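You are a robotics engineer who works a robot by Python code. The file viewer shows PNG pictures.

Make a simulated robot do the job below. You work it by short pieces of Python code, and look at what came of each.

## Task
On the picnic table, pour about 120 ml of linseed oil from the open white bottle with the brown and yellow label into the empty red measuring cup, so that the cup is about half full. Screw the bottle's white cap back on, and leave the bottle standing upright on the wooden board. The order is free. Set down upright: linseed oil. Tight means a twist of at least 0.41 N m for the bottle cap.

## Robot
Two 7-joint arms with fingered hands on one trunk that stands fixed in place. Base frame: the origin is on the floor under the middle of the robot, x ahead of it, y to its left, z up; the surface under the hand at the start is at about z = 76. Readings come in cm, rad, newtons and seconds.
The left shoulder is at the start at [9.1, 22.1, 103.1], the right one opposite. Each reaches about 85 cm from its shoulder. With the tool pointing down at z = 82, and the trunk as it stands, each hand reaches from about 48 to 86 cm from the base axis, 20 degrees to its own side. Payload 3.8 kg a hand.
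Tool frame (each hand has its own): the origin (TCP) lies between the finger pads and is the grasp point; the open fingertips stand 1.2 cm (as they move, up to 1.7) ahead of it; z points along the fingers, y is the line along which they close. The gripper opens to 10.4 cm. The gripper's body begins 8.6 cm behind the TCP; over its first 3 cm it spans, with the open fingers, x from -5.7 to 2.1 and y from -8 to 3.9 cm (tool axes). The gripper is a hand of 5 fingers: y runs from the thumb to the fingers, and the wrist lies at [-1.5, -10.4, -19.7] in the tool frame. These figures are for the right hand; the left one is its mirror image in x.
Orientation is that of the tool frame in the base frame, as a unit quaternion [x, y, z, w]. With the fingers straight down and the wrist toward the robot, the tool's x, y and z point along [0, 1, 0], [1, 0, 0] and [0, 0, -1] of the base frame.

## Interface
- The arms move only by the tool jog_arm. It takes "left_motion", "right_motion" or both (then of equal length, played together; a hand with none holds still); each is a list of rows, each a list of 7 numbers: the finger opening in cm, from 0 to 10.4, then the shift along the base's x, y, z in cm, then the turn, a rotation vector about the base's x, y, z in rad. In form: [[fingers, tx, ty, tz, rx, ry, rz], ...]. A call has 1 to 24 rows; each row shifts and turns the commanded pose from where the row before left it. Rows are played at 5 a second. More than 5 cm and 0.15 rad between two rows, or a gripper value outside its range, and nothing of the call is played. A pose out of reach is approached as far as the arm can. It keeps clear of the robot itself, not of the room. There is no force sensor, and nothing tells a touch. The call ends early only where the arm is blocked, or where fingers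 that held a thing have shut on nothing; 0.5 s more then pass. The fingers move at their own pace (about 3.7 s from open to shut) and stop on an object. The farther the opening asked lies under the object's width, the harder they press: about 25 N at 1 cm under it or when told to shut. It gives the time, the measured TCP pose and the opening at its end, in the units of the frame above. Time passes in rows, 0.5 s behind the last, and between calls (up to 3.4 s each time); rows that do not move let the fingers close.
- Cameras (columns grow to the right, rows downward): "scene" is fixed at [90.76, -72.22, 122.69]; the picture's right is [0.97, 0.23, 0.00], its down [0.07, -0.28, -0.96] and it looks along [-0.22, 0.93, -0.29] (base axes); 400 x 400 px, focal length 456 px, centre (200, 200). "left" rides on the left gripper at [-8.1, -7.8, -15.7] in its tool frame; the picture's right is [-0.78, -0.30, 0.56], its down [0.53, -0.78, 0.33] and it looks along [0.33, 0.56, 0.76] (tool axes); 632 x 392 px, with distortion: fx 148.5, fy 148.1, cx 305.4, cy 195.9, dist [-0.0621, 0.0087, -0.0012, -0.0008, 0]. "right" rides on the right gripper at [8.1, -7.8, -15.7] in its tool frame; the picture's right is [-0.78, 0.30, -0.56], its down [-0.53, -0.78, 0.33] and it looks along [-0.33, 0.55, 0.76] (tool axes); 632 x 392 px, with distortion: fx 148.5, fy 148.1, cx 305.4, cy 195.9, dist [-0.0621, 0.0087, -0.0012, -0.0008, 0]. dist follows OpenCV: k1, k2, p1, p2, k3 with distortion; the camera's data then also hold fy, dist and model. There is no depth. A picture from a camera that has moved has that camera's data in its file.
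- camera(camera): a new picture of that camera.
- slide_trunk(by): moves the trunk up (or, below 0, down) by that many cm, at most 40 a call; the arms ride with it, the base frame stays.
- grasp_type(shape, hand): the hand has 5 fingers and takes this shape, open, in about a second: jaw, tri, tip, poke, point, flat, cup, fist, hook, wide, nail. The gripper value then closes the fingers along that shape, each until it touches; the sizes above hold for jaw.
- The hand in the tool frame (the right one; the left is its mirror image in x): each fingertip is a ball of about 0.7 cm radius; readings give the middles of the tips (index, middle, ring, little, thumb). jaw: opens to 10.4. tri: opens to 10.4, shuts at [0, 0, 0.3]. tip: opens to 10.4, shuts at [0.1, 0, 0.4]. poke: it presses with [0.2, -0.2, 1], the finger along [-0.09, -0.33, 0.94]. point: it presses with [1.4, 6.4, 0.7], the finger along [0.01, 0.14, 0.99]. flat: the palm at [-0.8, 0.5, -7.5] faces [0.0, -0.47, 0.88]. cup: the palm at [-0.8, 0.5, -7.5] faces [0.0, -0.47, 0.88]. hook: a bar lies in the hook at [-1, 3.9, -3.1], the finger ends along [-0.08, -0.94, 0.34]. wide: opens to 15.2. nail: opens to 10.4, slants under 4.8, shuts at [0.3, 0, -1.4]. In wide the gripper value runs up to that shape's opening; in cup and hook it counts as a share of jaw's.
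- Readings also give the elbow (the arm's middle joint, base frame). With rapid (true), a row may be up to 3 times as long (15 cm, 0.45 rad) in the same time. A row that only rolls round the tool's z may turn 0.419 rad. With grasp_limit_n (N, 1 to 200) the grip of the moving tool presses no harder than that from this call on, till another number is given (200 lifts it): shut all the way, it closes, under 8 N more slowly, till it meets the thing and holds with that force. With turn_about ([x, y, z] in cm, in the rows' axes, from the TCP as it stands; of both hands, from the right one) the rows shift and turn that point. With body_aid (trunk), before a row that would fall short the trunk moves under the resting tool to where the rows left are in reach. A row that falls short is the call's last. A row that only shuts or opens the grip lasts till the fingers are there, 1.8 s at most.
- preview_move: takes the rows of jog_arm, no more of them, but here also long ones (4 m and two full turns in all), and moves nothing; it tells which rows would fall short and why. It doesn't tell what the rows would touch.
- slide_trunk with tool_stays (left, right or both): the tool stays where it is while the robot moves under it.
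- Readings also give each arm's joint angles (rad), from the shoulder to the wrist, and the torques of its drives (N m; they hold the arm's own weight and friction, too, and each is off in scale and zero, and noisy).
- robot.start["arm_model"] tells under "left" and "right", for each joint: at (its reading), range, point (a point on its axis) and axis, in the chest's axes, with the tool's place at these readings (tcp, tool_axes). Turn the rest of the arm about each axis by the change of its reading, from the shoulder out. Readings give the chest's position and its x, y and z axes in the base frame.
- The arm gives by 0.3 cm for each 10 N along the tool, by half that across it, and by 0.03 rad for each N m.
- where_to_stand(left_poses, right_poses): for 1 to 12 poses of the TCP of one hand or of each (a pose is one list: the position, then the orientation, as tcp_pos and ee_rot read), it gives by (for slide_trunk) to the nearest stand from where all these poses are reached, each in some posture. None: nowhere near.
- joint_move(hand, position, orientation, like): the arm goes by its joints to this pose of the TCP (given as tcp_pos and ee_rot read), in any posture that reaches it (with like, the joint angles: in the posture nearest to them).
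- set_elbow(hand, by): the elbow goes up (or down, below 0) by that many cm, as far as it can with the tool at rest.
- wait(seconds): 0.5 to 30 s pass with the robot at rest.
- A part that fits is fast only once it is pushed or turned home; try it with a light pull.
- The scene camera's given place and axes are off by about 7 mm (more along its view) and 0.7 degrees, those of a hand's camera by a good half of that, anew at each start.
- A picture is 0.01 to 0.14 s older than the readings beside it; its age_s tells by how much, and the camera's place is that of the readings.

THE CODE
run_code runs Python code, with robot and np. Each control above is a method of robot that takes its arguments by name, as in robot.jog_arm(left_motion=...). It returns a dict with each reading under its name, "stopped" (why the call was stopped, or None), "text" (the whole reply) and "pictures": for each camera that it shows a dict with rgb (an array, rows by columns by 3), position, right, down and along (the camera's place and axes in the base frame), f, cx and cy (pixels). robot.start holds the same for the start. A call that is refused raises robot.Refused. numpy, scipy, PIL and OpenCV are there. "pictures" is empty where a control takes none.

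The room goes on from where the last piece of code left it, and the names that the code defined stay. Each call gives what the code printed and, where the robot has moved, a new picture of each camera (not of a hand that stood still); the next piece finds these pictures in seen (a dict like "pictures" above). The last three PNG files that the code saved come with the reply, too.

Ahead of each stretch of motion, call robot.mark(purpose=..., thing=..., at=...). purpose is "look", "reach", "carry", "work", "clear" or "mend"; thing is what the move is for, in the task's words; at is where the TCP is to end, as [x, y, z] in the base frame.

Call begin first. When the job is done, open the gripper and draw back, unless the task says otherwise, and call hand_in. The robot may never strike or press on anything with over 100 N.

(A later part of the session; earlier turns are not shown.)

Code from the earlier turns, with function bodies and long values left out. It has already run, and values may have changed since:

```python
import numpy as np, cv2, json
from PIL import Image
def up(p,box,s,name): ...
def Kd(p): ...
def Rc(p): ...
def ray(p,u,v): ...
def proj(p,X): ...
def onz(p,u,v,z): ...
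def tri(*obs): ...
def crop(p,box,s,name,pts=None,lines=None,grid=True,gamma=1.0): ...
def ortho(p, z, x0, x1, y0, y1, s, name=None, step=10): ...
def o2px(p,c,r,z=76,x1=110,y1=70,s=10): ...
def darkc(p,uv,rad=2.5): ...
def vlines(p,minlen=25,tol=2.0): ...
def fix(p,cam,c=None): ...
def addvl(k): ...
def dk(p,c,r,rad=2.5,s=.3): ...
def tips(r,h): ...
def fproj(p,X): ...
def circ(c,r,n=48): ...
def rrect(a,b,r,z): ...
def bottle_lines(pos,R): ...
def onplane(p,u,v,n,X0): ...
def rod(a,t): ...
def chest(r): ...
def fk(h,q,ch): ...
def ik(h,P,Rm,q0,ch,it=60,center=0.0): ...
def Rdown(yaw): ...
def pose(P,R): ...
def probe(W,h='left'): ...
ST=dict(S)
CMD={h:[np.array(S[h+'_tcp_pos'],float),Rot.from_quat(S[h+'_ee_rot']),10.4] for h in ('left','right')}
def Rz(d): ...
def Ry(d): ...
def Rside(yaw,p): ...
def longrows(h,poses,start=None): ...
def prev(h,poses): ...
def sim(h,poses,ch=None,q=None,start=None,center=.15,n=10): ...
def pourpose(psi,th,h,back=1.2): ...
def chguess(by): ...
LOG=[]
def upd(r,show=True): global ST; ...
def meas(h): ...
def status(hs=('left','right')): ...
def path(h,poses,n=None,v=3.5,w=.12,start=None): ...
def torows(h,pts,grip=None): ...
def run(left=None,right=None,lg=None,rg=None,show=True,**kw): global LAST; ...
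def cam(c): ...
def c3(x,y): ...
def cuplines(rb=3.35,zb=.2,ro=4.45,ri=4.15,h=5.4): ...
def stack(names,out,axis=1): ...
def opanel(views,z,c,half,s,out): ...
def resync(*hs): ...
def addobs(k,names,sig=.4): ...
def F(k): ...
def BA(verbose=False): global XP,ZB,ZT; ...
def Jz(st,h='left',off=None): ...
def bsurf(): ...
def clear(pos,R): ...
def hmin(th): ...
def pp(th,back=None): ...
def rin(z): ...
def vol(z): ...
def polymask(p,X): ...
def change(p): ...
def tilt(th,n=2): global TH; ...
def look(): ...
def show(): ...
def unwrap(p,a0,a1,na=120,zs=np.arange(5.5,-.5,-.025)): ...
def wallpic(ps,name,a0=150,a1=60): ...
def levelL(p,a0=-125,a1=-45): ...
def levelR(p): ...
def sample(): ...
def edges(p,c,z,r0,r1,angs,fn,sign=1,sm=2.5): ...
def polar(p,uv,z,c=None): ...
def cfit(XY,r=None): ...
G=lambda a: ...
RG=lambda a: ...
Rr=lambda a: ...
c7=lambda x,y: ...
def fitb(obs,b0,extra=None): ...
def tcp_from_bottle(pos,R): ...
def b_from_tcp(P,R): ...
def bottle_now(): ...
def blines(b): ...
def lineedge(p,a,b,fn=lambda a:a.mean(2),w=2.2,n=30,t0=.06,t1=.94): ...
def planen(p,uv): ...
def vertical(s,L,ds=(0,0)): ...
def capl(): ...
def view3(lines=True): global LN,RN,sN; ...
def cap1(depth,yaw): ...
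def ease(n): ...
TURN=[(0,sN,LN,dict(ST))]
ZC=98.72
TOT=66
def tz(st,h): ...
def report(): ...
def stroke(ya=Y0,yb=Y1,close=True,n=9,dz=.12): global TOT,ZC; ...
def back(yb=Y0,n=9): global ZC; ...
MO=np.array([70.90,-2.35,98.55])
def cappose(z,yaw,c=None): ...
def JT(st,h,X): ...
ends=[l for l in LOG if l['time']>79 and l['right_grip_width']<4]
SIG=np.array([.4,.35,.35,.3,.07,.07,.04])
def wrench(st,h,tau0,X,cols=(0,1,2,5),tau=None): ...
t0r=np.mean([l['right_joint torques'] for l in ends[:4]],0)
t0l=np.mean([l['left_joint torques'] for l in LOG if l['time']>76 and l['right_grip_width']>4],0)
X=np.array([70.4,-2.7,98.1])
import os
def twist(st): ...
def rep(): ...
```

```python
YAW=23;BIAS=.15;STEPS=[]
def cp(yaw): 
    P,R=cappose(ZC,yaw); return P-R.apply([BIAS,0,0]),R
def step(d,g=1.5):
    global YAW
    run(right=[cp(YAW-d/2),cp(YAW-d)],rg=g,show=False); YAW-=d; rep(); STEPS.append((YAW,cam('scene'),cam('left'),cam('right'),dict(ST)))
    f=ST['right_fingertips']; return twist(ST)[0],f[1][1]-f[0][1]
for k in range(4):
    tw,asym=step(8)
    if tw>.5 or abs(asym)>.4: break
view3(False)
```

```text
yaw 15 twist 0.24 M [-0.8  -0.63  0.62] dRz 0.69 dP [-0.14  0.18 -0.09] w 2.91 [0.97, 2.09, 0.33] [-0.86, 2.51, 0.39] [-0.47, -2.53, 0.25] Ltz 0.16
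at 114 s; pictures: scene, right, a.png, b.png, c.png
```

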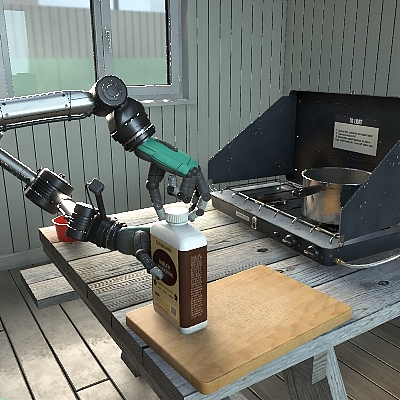

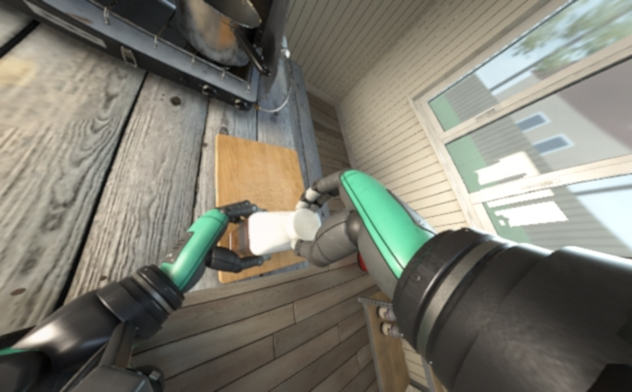

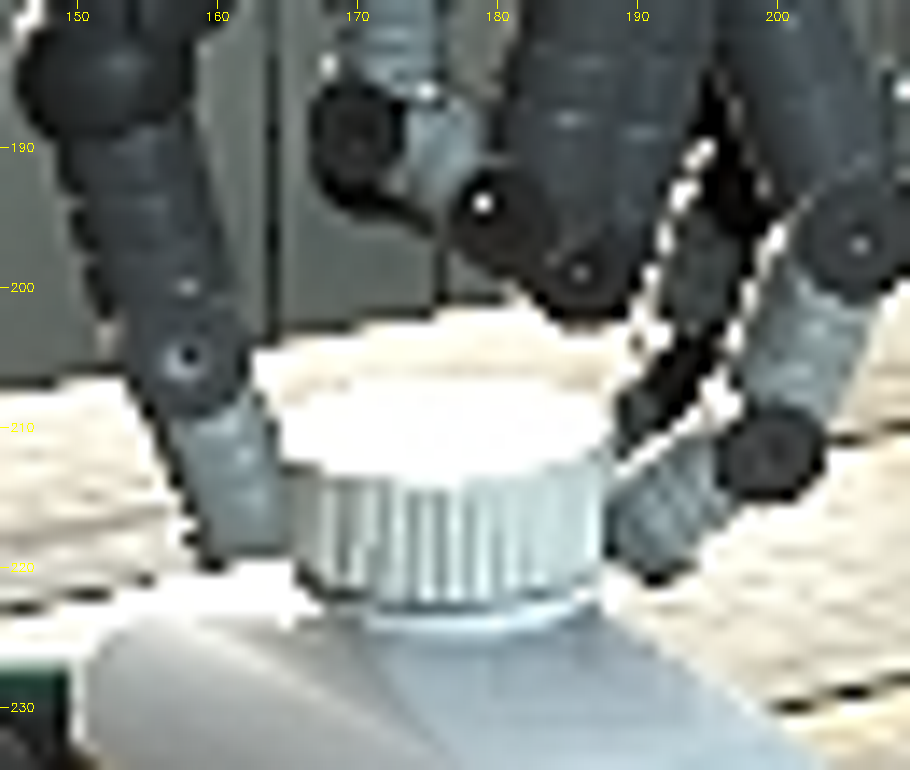

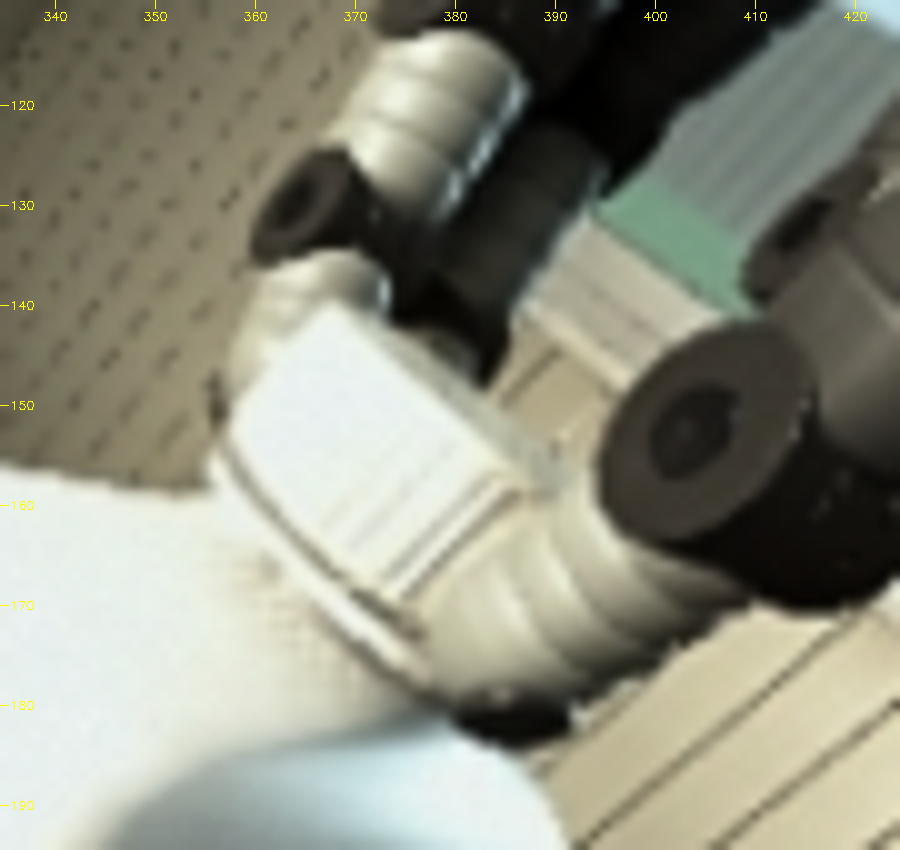

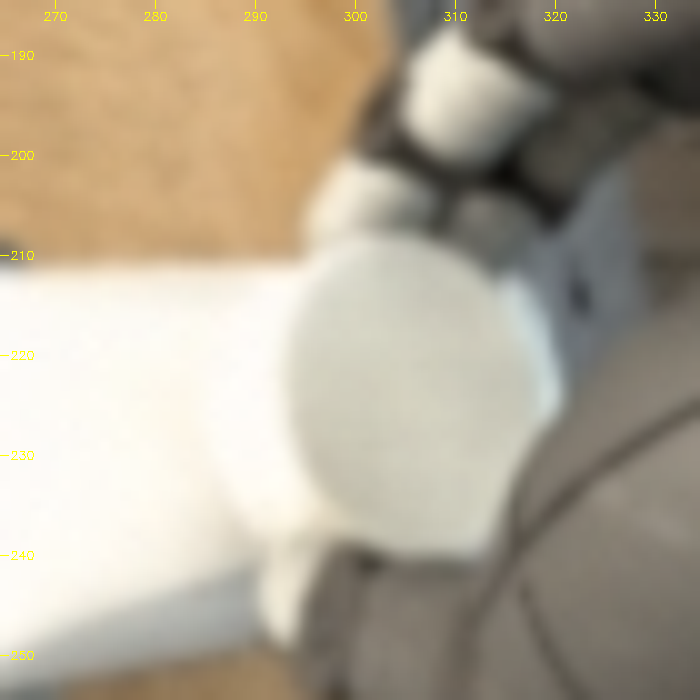

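```python
for k in range(3):
    My=twist(ST)[1][1]+.06
    BIAS+= -.10+.22*My
    tw,asym=step(6); print('  bias',round(BIAS,2))
    if tw>.55 or abs(twist(ST)[1][1])>1.3: break
view3(False)
```

```text
yaw 9 twist 0.32 M [-0.72 -0.21  0.49] dRz 0.98 dP [-0.2  -0.04 -0.19] w 2.97 [1.03, 2.15, 0.23] [-0.89, 2.47, 0.41] [-0.38, -2.43, 0.16] Ltz 0.20
  bias -0.08
yaw 3 twist 0.41 M [-1.13 -0.03  0.51] dRz 0.89 dP [-0.09 -0.04 -0.04] w 2.93 [0.96, 2.08, 0.37] [-0.98, 2.41, 0.43] [-0.19, -2.45, 0.36] Ltz 0.22
  bias -0.21
yaw -3 twist 0.00 M [ 0.59 -0.36  0.14] dRz 0.16 dP [-0.08 -0.15  0.16] w 1.63 [0.64, 0.91, 0.08] [-0.87, 1.25, 0.2] [1.33, 0.57, -0.57] Ltz 0.81
  bias -0.3
at 117 s; pictures: scene, right, left, a.png, b.png, c.png
```

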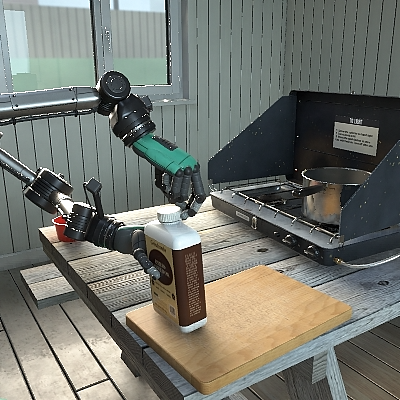

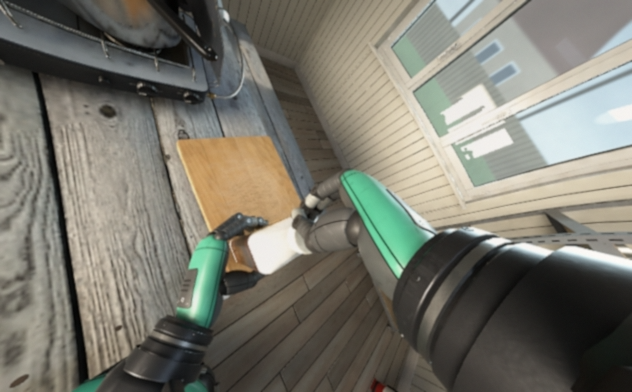

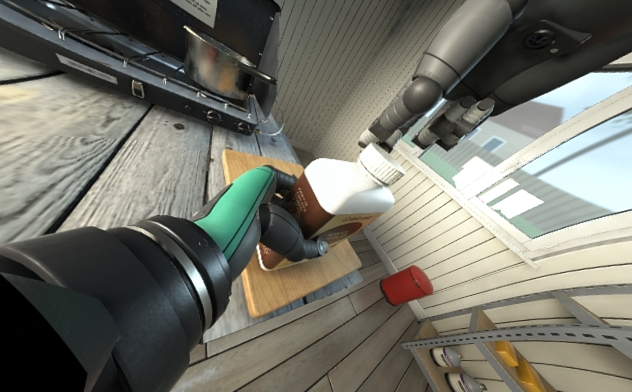

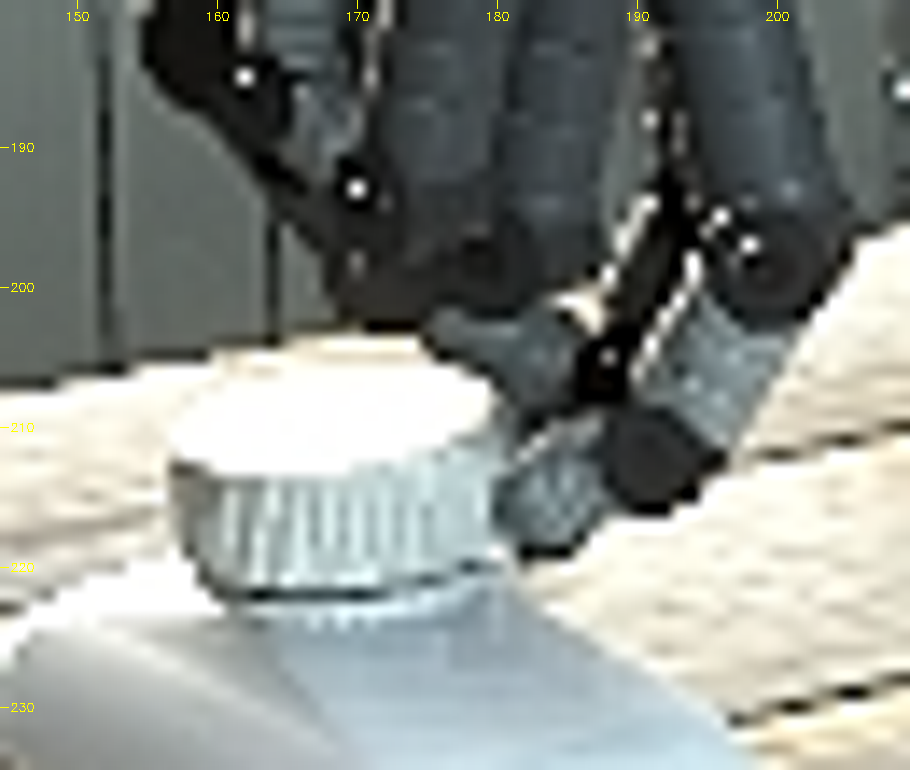

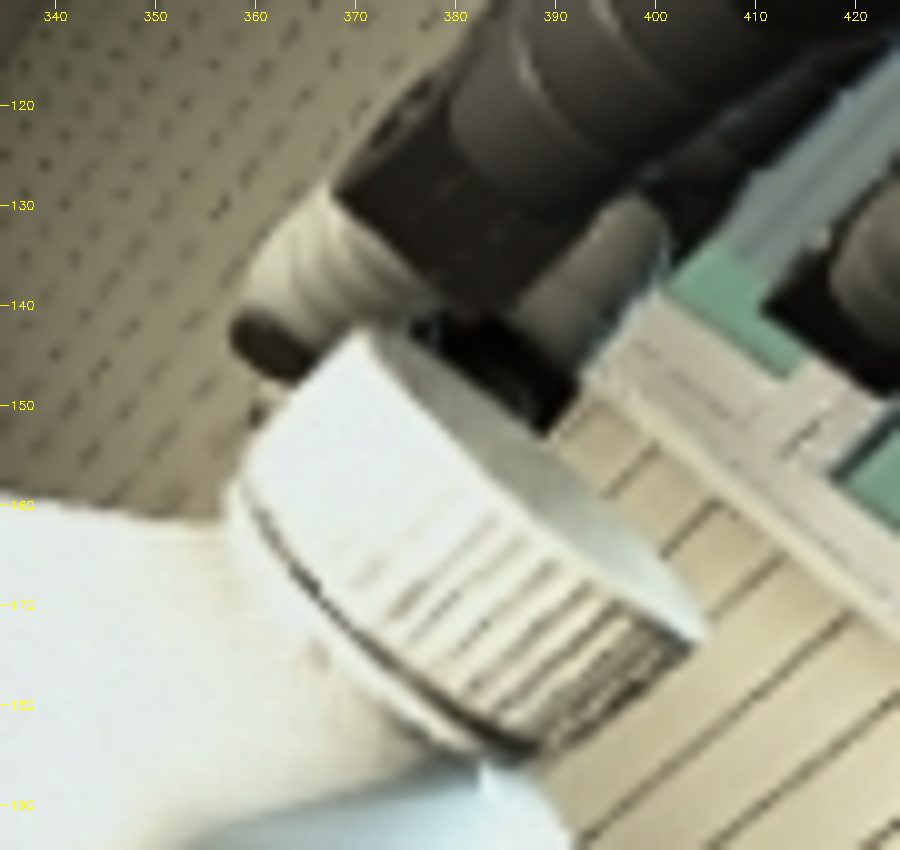

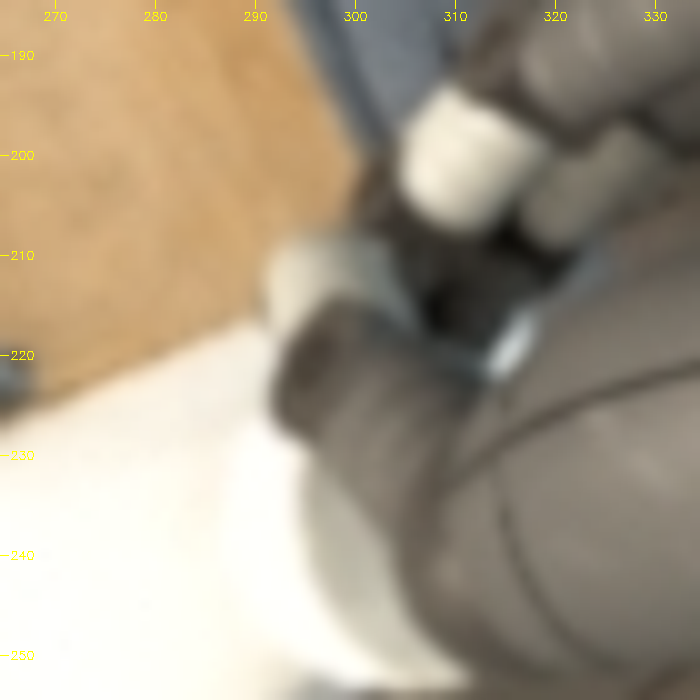

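```python
P,R=CMD['right'][:2]
robot.mark(purpose='mend',thing="the bottle's white cap",at=[70.9,-2.35,100.6])
pt=[(P+[.5,.2,.6],R),(P+[.8,.3,2.0],R)]+[cappose(100.6,y) for y in (4,12,20,27,29)]
run(right=pt,rg=[1.5,2.2,5.6,5.6,5.6,5.6,5.6]); rep()
view3(False)
def ribs(p,c,z0=97.55,z1=98.45,a0=-130,a1=-20):
    A,Z=np.meshgrid(np.radians(np.arange(a0,a1,.125)),np.linspace(z1,z0,50)); X=np.stack([c[0]+2.03*np.cos(A),c[1]+2.03*np.sin(A),Z],-1)
    uv=fproj(p,X.reshape(-1,3)).reshape(*A.shape,2).astype(np.float32); return cv2.remap(p['rgb'],uv[...,0],uv[...,1],cv2.INTER_CUBIC)
seq=[TURN[-2][1:3],TURN[-1][1:3]]+[s[1:3] for s in STEPS[:3]]+[(sN,LN)]
Image.fromarray(np.concatenate([np.pad(ribs(s,MO),((0,4),(0,0),(0,0))) for s,l in seq]+[np.pad(ribs(l,MO,a0=130,a1=240),((0,4),(0,0),(0,0))) for s,l in seq],0)).save('c.png')
```

```text
t 119.5 chest [2.55, -0.02, 110.81]
right [ 70.79  -2.42 100.53] dP [-0.11 -0.07 -0.07] dR deg [ 0.1  -0.06  0.23] grip 5.61 
  q [1.908, 0.251, -1.491, 0.911, -1.635, 1.107, -2.967] tau [12.12, 0.46, 6.13, 0.92, -0.18, -0.6, -0.07] elb [35.29, -26.66, 114.33]
yaw 29 twist -0.11 M [-0.62 -0.09 -0.02] dRz 0.23 dP [-0.11 -0.07 -0.07] w 5.61 [0.9, 3.51, 0.44] [-0.93, 3.51, 0.44] [-0.02, -3.65, 0.32] Ltz -0.22
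at 120 s; pictures: scene, right, a.png, b.png, c.png
```

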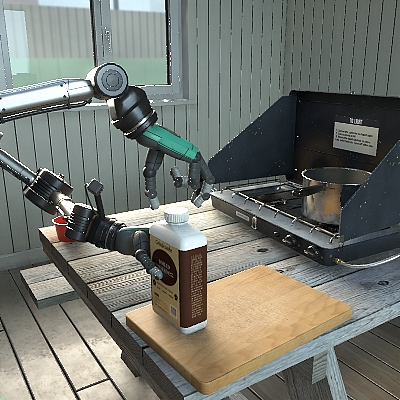

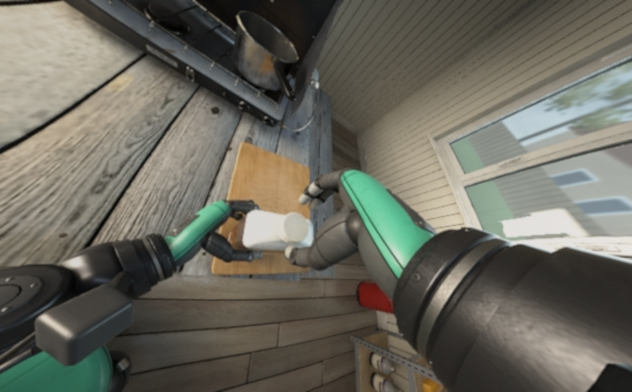

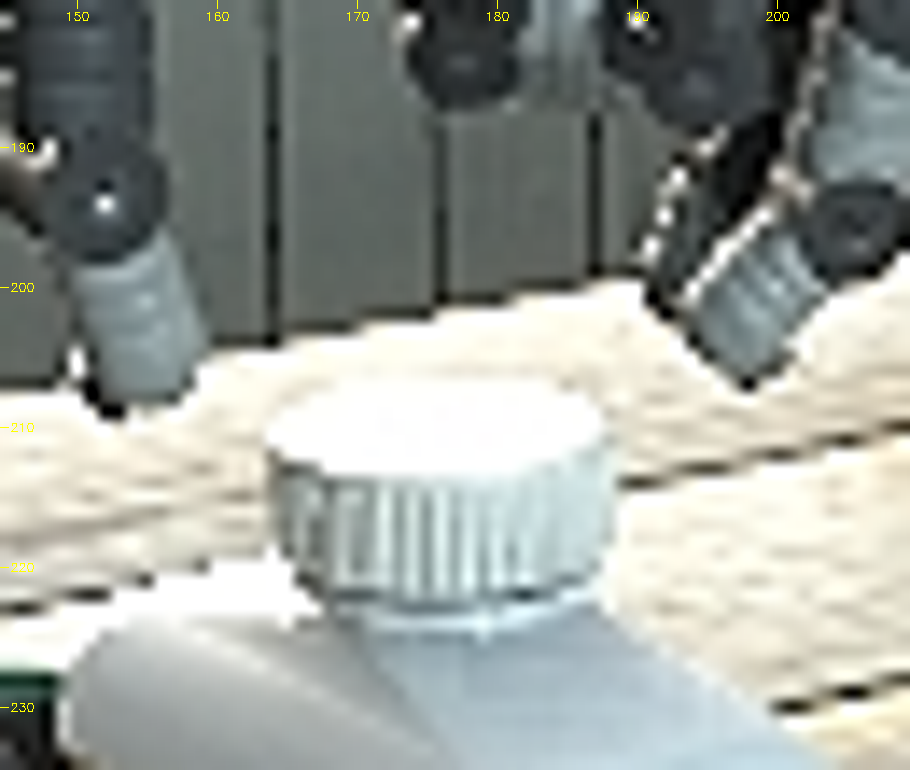

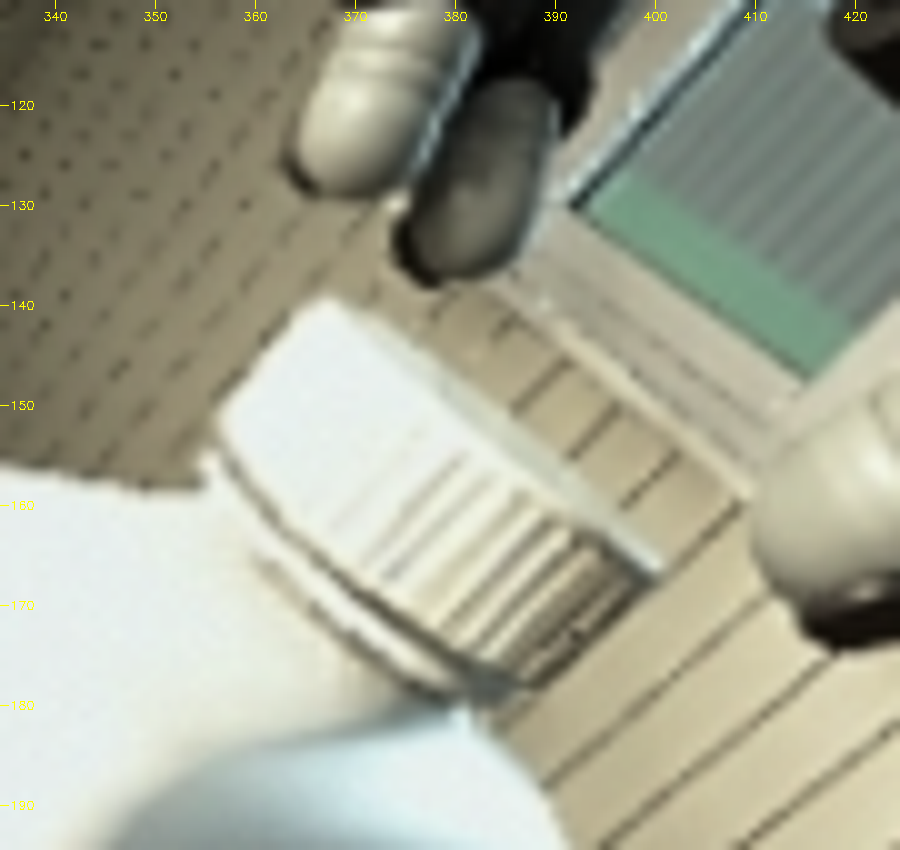

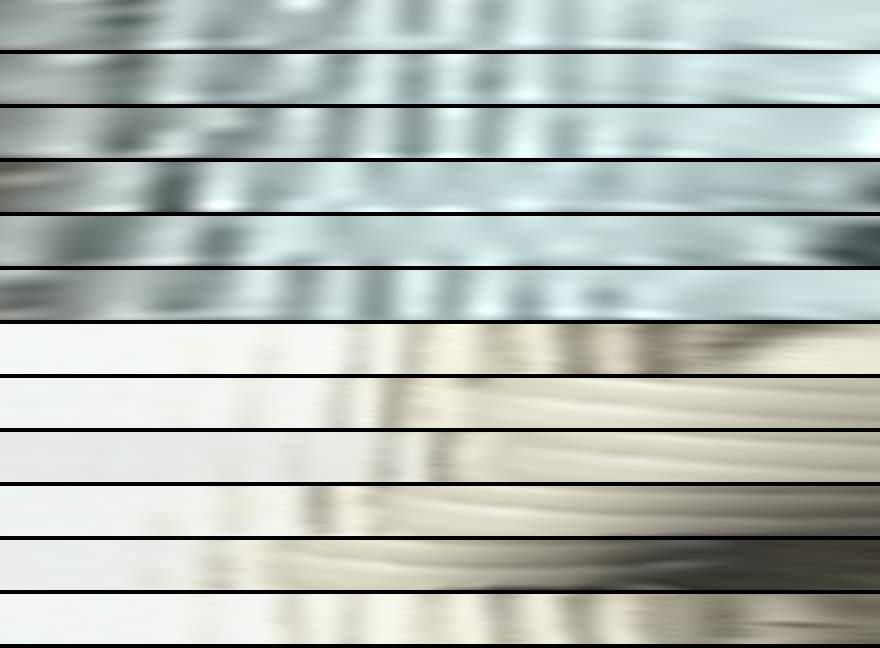

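```python
C=tri((sN,176.0,210.0),(LN,383.7,153.2));print(C)
MO=np.array([70.84,-2.35,98.55]);BIAS=.2;ZC=98.38;YAW=29
robot.mark(purpose='work',thing="screw the bottle's white cap tight",at=list(map(float,cp(29)[0])))
pt=path('right',[cp(29)],n=3)
run(right=pt+[pt[-1]],rg=[5.6,5.6,5.6,.6],show=False,grasp_limit_n=70); rep()
step(10,.6)
view3(False)
```

```text
(array([70.736, -2.313, 98.775]), [0.14, 0.14])
yaw 29 twist 0.02 M [-0.52 -0.05  0.09] dRz 0.33 dP [-0.09  0.02 -0.2 ] w 2.87 [1.06, 2.29, 0.48] [-1.01, 2.18, 0.44] [-0.12, -2.42, 0.21] Ltz -0.04
yaw 19 twist 0.18 M [-0.69 -0.62  0.55] dRz 0.38 dP [ 0.02 -0.01 -0.11] w 2.77 [0.98, 2.18, 0.49] [-0.92, 2.3, 0.3] [-0.48, -2.48, 0.28] Ltz 0.11
at 123 s; pictures: scene, right, a.png, b.png, c.png
```

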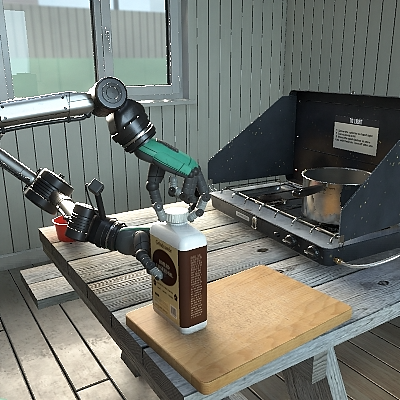

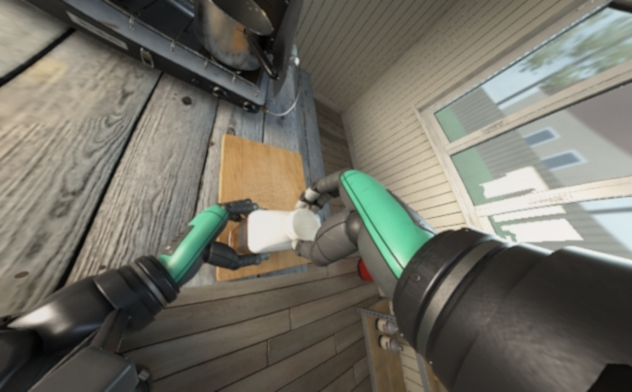

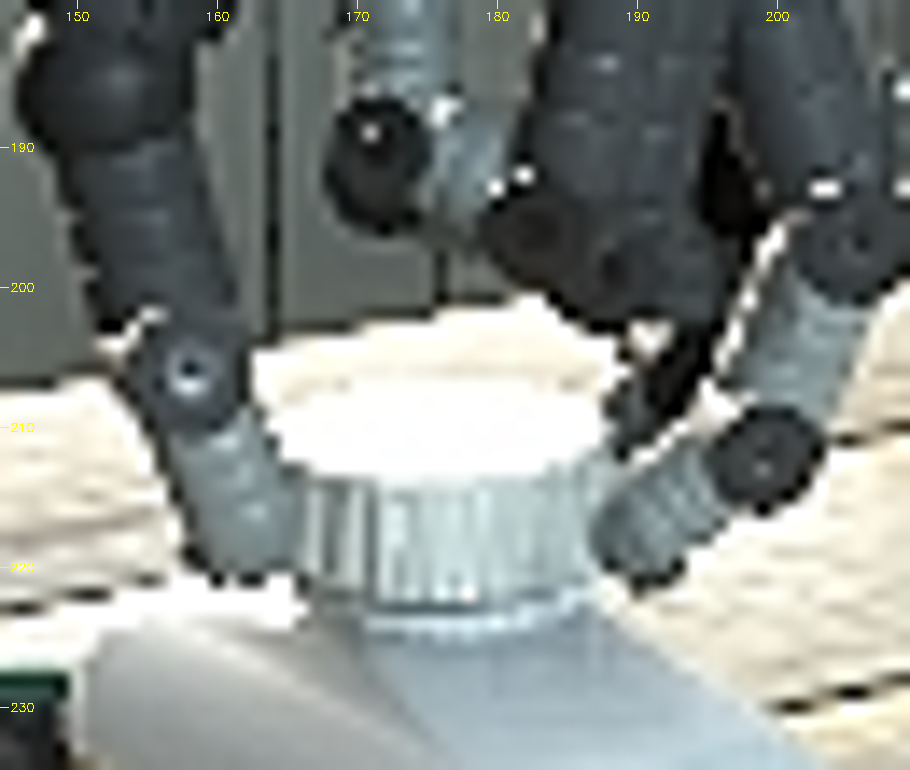

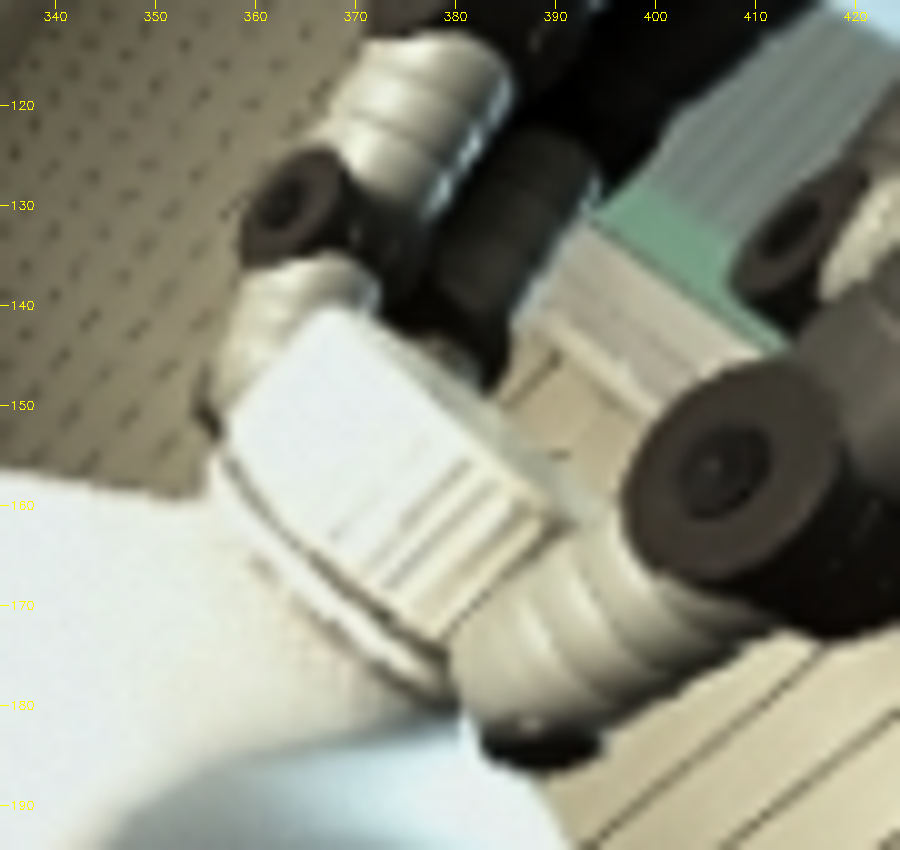

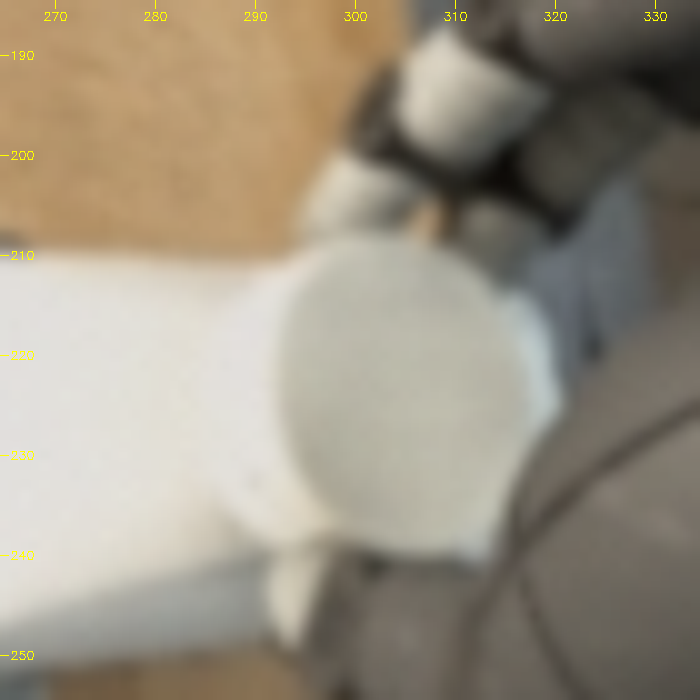

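```python
BIAS=.12; tmin=-.48
for k in range(4):
    tw,asym=step(6,.6); tx=ST['right_fingertips'][4][0]; tmin=min(tmin,tx)
    if tw>.6 or tx>tmin+.22 or abs(asym)>.6 or abs(twist(ST)[1][1])>1.7: break
view3(False)
```

```text
yaw 13 twist 0.31 M [-0.81 -0.43  0.6 ] dRz 0.90 dP [ 0.03 -0.07 -0.11] w 2.77 [0.95, 2.22, 0.42] [-0.92, 2.3, 0.3] [-0.57, -2.52, 0.29] Ltz 0.44
yaw 7 twist 0.40 M [-0.74 -0.62  0.78] dRz 1.03 dP [-0.15  0.16 -0.13] w 2.82 [0.92, 2.11, 0.48] [-0.76, 2.32, 0.36] [-0.09, -2.46, 0.37] Ltz 0.88
at 124 s; pictures: scene, right, a.png, b.png, c.png
```

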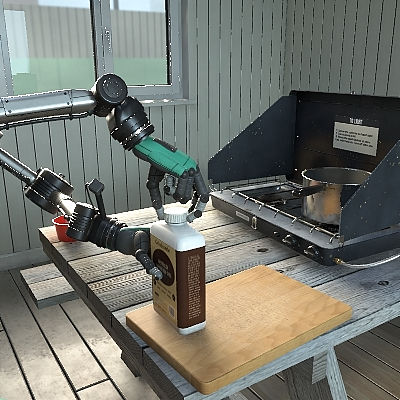

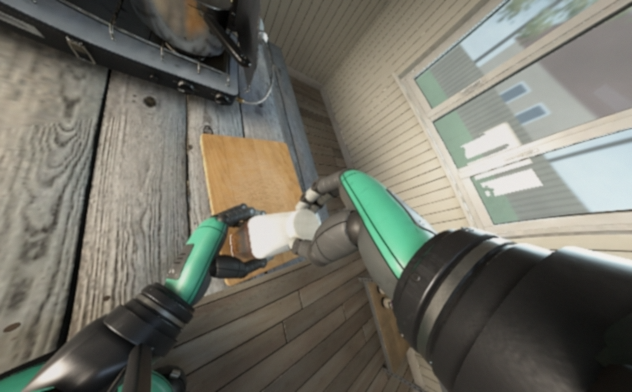

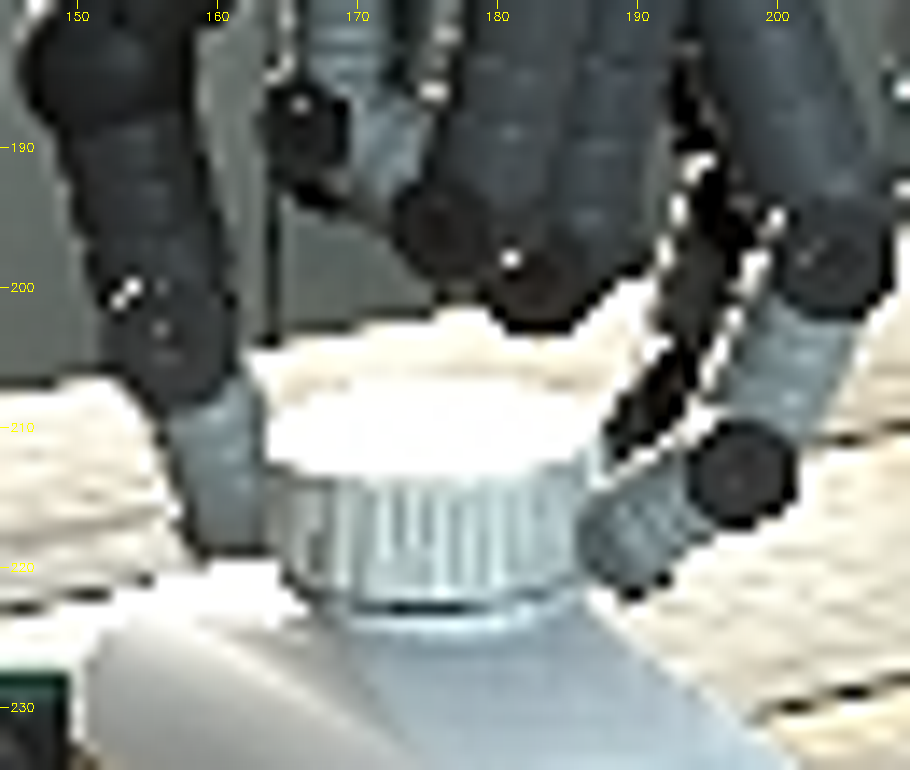

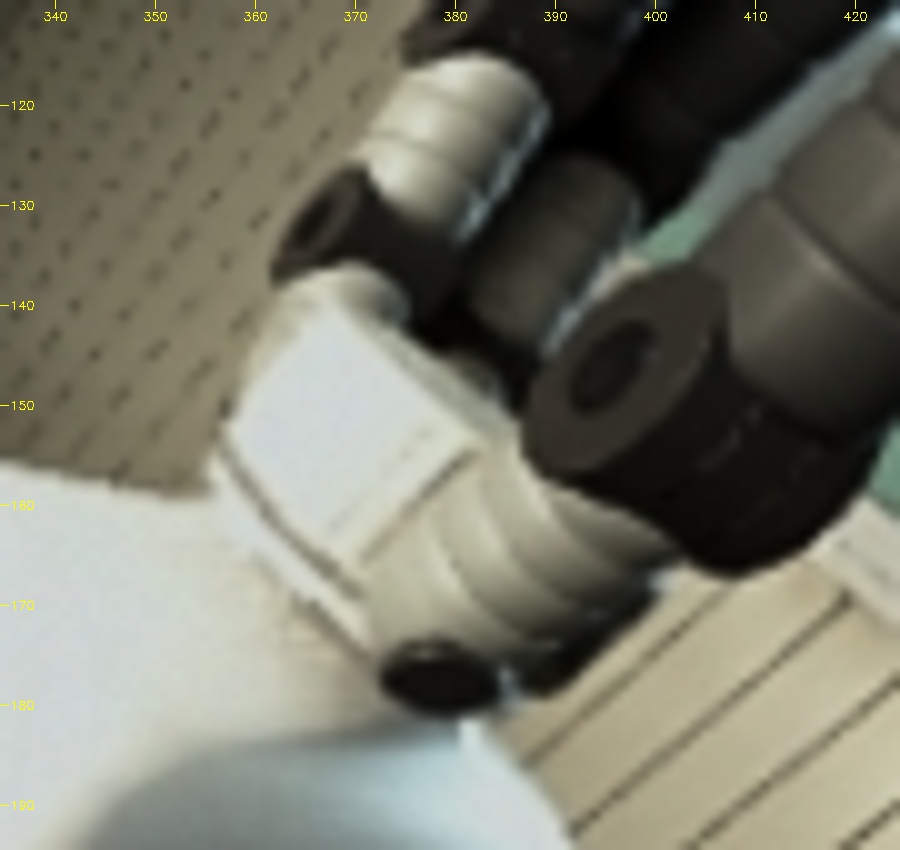

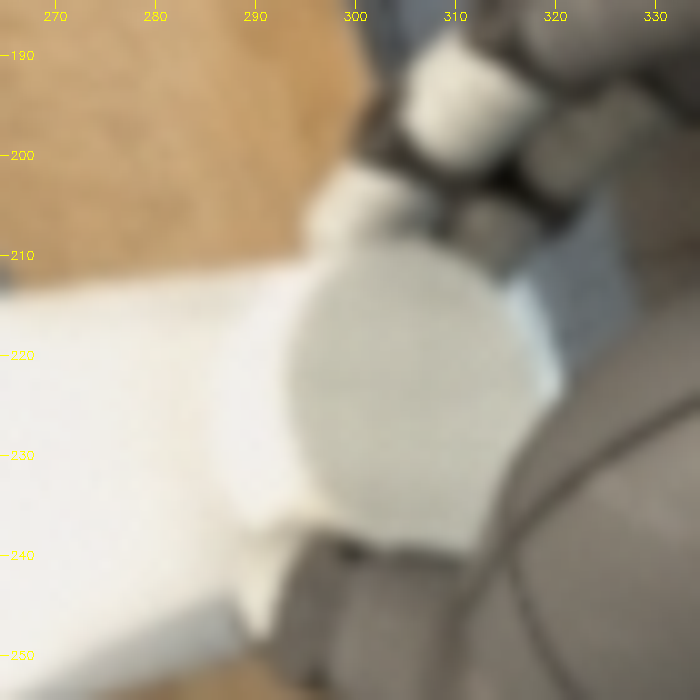

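```python
W=[]
for k in range(5):
    upd(robot.wait(seconds=.5),False); rep(); W.append(dict(ST))
    if ST['right_fingertips'][4][0]>.35: break
print(np.mean([twist(w)[0] for w in W]),np.mean([w['right_joint torques'] for w in W],0),np.std([w['right_joint torques'] for w in W],0))
print(np.mean([w['left_joint torques'] for w in W],0)-t0l)
fr=[l for l in LOG if l['time']>76 and l['right_grip_width']>4]
print('free',np.mean([l['right_joint torques'] for l in fr],0))
ims=[]
for y,s,l,r_,st in STEPS[:3]+STEPS[4:]:
    crop(r_,(280,190,330,260),5,'t.png',grid=False,gamma=1.5); a=np.array(Image.open('t.png'))
    crop(l,(350,130,400,195),5,'t.png',grid=False,gamma=2.5); ims.append(np.r_[a,np.array(Image.open('t.png'))])
os.remove('t.png');Image.fromarray(np.concatenate(ims,1)).save('a.png')
```

```text
yaw 7 twist 0.48 M [-0.67 -0.6   0.84] dRz 1.03 dP [-0.14  0.15 -0.12] w 2.82 [0.92, 2.11, 0.48] [-0.76, 2.32, 0.36] [-0.09, -2.46, 0.37] Ltz 0.92
yaw 7 twist 0.42 M [-0.71 -0.62  0.79] dRz 1.03 dP [-0.14  0.15 -0.12] w 2.82 [0.92, 2.11, 0.48] [-0.76, 2.32, 0.36] [-0.09, -2.46, 0.37] Ltz 0.99
yaw 7 twist 0.45 M [-0.69 -0.59  0.81] dRz 1.03 dP [-0.13  0.16 -0.13] w 2.82 [0.92, 2.11, 0.48] [-0.76, 2.32, 0.36] [-0.09, -2.46, 0.37] Ltz 0.98
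yaw 7 twist 0.47 M [-0.72 -0.63  0.85] dRz 1.03 dP [-0.13  0.16 -0.13] w 2.82 [0.92, 2.11, 0.48] [-0.76, 2.32, 0.36] [-0.09, -2.46, 0.37] Ltz 0.95
yaw 7 twist 0.47 M [-0.68 -0.62  0.84] dRz 1.03 dP [-0.13  0.16 -0.13] w 2.82 [0.92, 2.11, 0.48] [-0.76, 2.32, 0.36] [-0.09, -2.46, 0.37] Ltz 1.01
0.4567976749004233 [12.956  2.264  6.378 -1.088 -0.972  0.11   0.292] [0.153 0.22  0.276 0.21  0.022 0.018 0.017]
[-0.74   1.088  0.106 -1.536 -0.07  -1.12   0.044]
free [12.46   0.957  6.539  0.83  -0.169 -0.567  0.009]
at 127 s; pictures: scene, a.png
```

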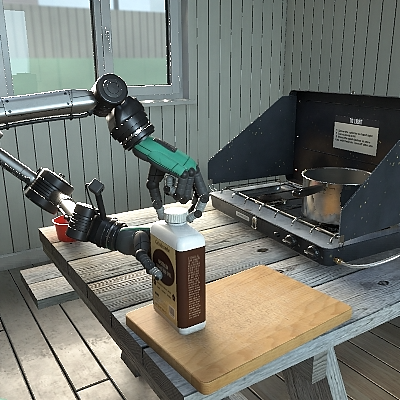

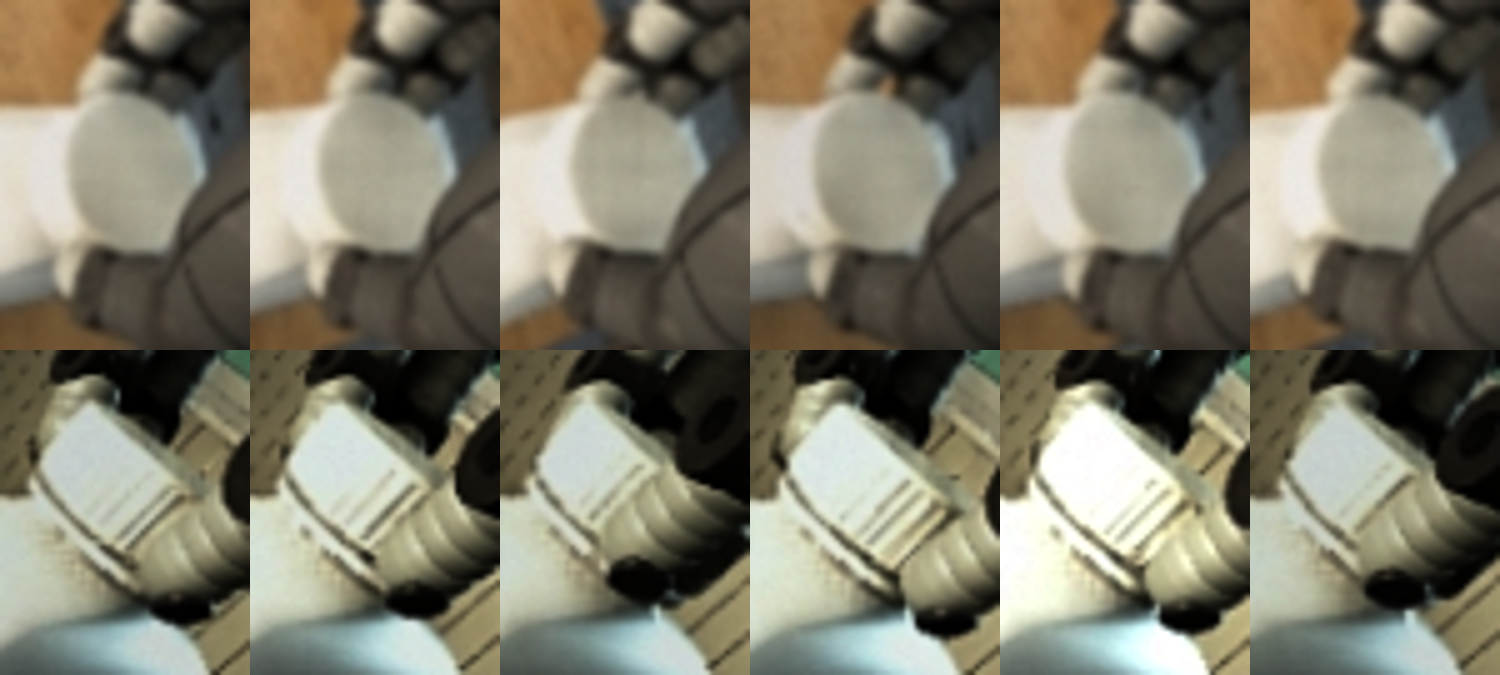

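```python
for k in range(2):
    BIAS+=.17
    tw,asym=step(3,.6); tx=ST['right_fingertips'][4][0]
    if tw>.56 or tx>.2: break
view3(False)
```

```text
yaw 4 twist 0.51 M [-0.45 -0.84  0.98] dRz 1.27 dP [-0.13  0.08 -0.16] w 2.82 [0.92, 2.11, 0.48] [-0.75, 2.38, 0.39] [-0.09, -2.46, 0.37] Ltz 1.03
yaw 1 twist 0.49 M [-0.7  -0.84  0.98] dRz 1.11 dP [-0.12  0.22 -0.1 ] w 2.84 [0.92, 2.11, 0.48] [-0.89, 2.31, 0.46] [-0.09, -2.46, 0.37] Ltz 1.16
at 129 s; pictures: scene, right, a.png, b.png, c.png
```

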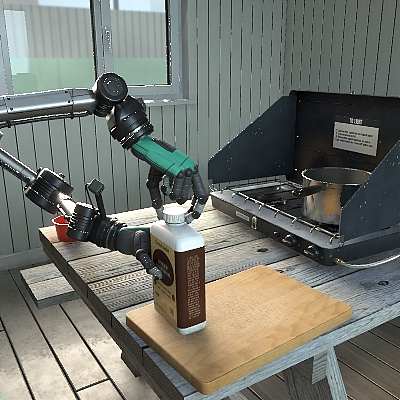

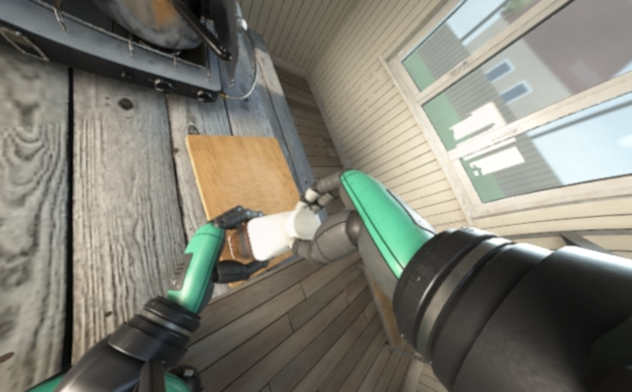

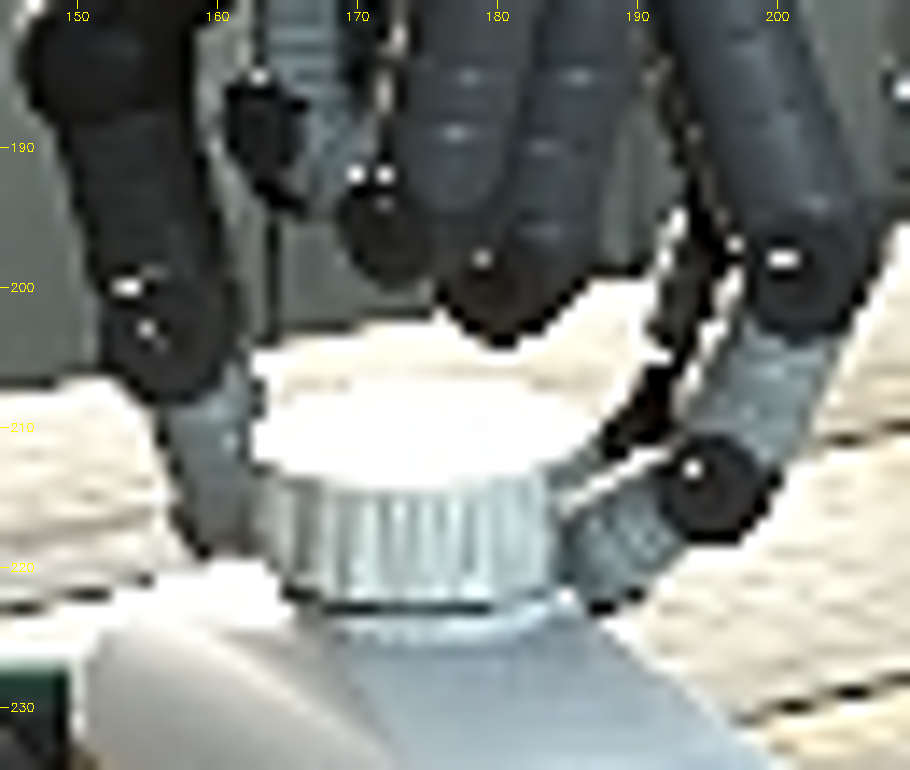

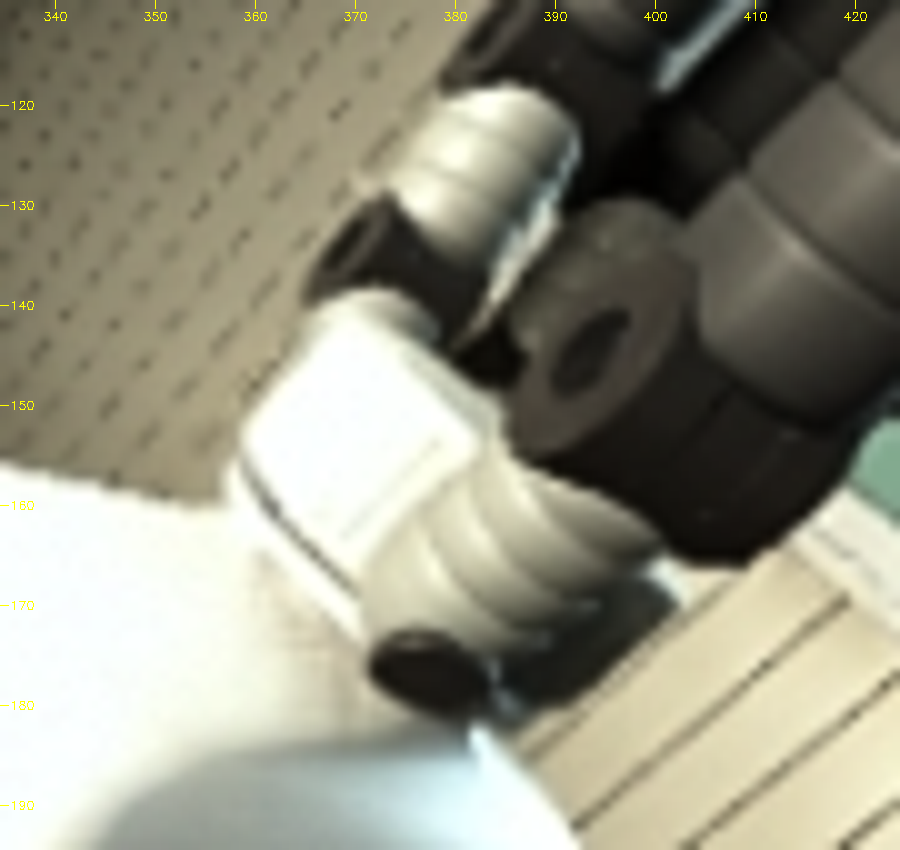

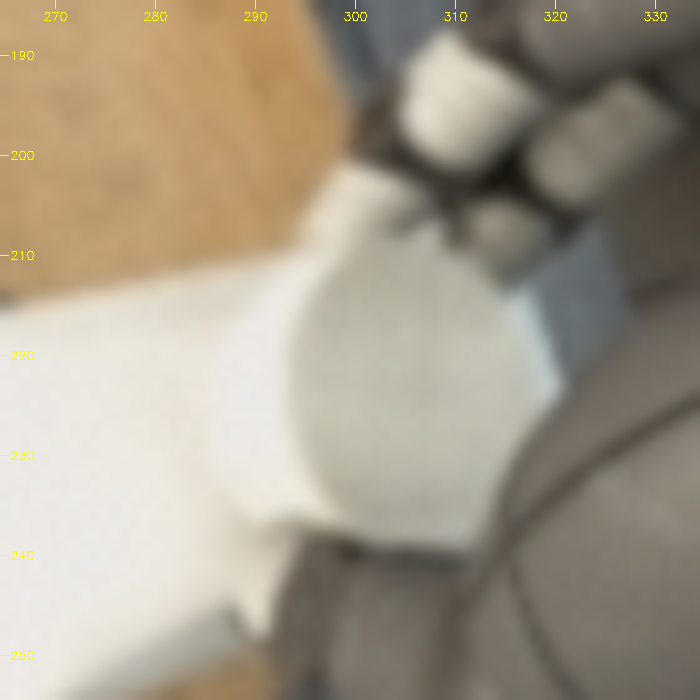

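```python
BIAS+=.1
tw,asym=step(4,.6)
crop(STEPS[-1][1],(125,180,225,345),5,'c1.png')
P,R=CMD['right'][:2]
robot.mark(purpose='clear',thing="the bottle's white cap",at=[58,-16,110])
pt=[(P,R)]+path('right',[(P+[0,0,4],R),([58,-16,110],R)],n=9)
t=robot.preview_move(right_motion=torows('right',pt,6))['text'];print(t)
if tw>.45 or ST['right_grip_width']<2.4:
    run(right=pt,rg=[5.8]+[7.5]*9); rep()
view3(False);crop(sN,(125,180,225,345),5,'c2.png');stack(['c1.png','c2.png'],'c.png');os.remove('c1.png');os.remove('c2.png')
```

```text
yaw -3 twist 0.58 M [-0.52 -0.94  1.11] dRz 1.54 dP [-0.1   0.09 -0.02] w 2.83 [1.01, 2.08, 0.39] [-0.83, 2.46, 0.51] [-0.09, -2.46, 0.31] Ltz 1.22
every row is in reach
right fingertips at the last pose, as now bent (base frame): [[60.1, -15.1, 109.5], [60.3, -16.9, 109.5], [57.4, -18.5, 116.4], [57.1, -19.7, 117.0], [55.4, -16.0, 109.6]]
Traceback (most recent call last):
  File "code55", line 10, in <module>
    run(right=pt,rg=[5.8]+[7.5]*9); rep()
    ~~~^^^^^^^^^^^^^^^^^^^^^^^^^^^
  File "code12", line 33, in run
    r=robot.jog_arm(**{h+'_motion':M[h][1][i:i+24] for h in M},**kw); LAST=r
Refused: row 8 steps farther than a row can; nothing moved
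at 129 s; pictures: scene, right, c1.png
```

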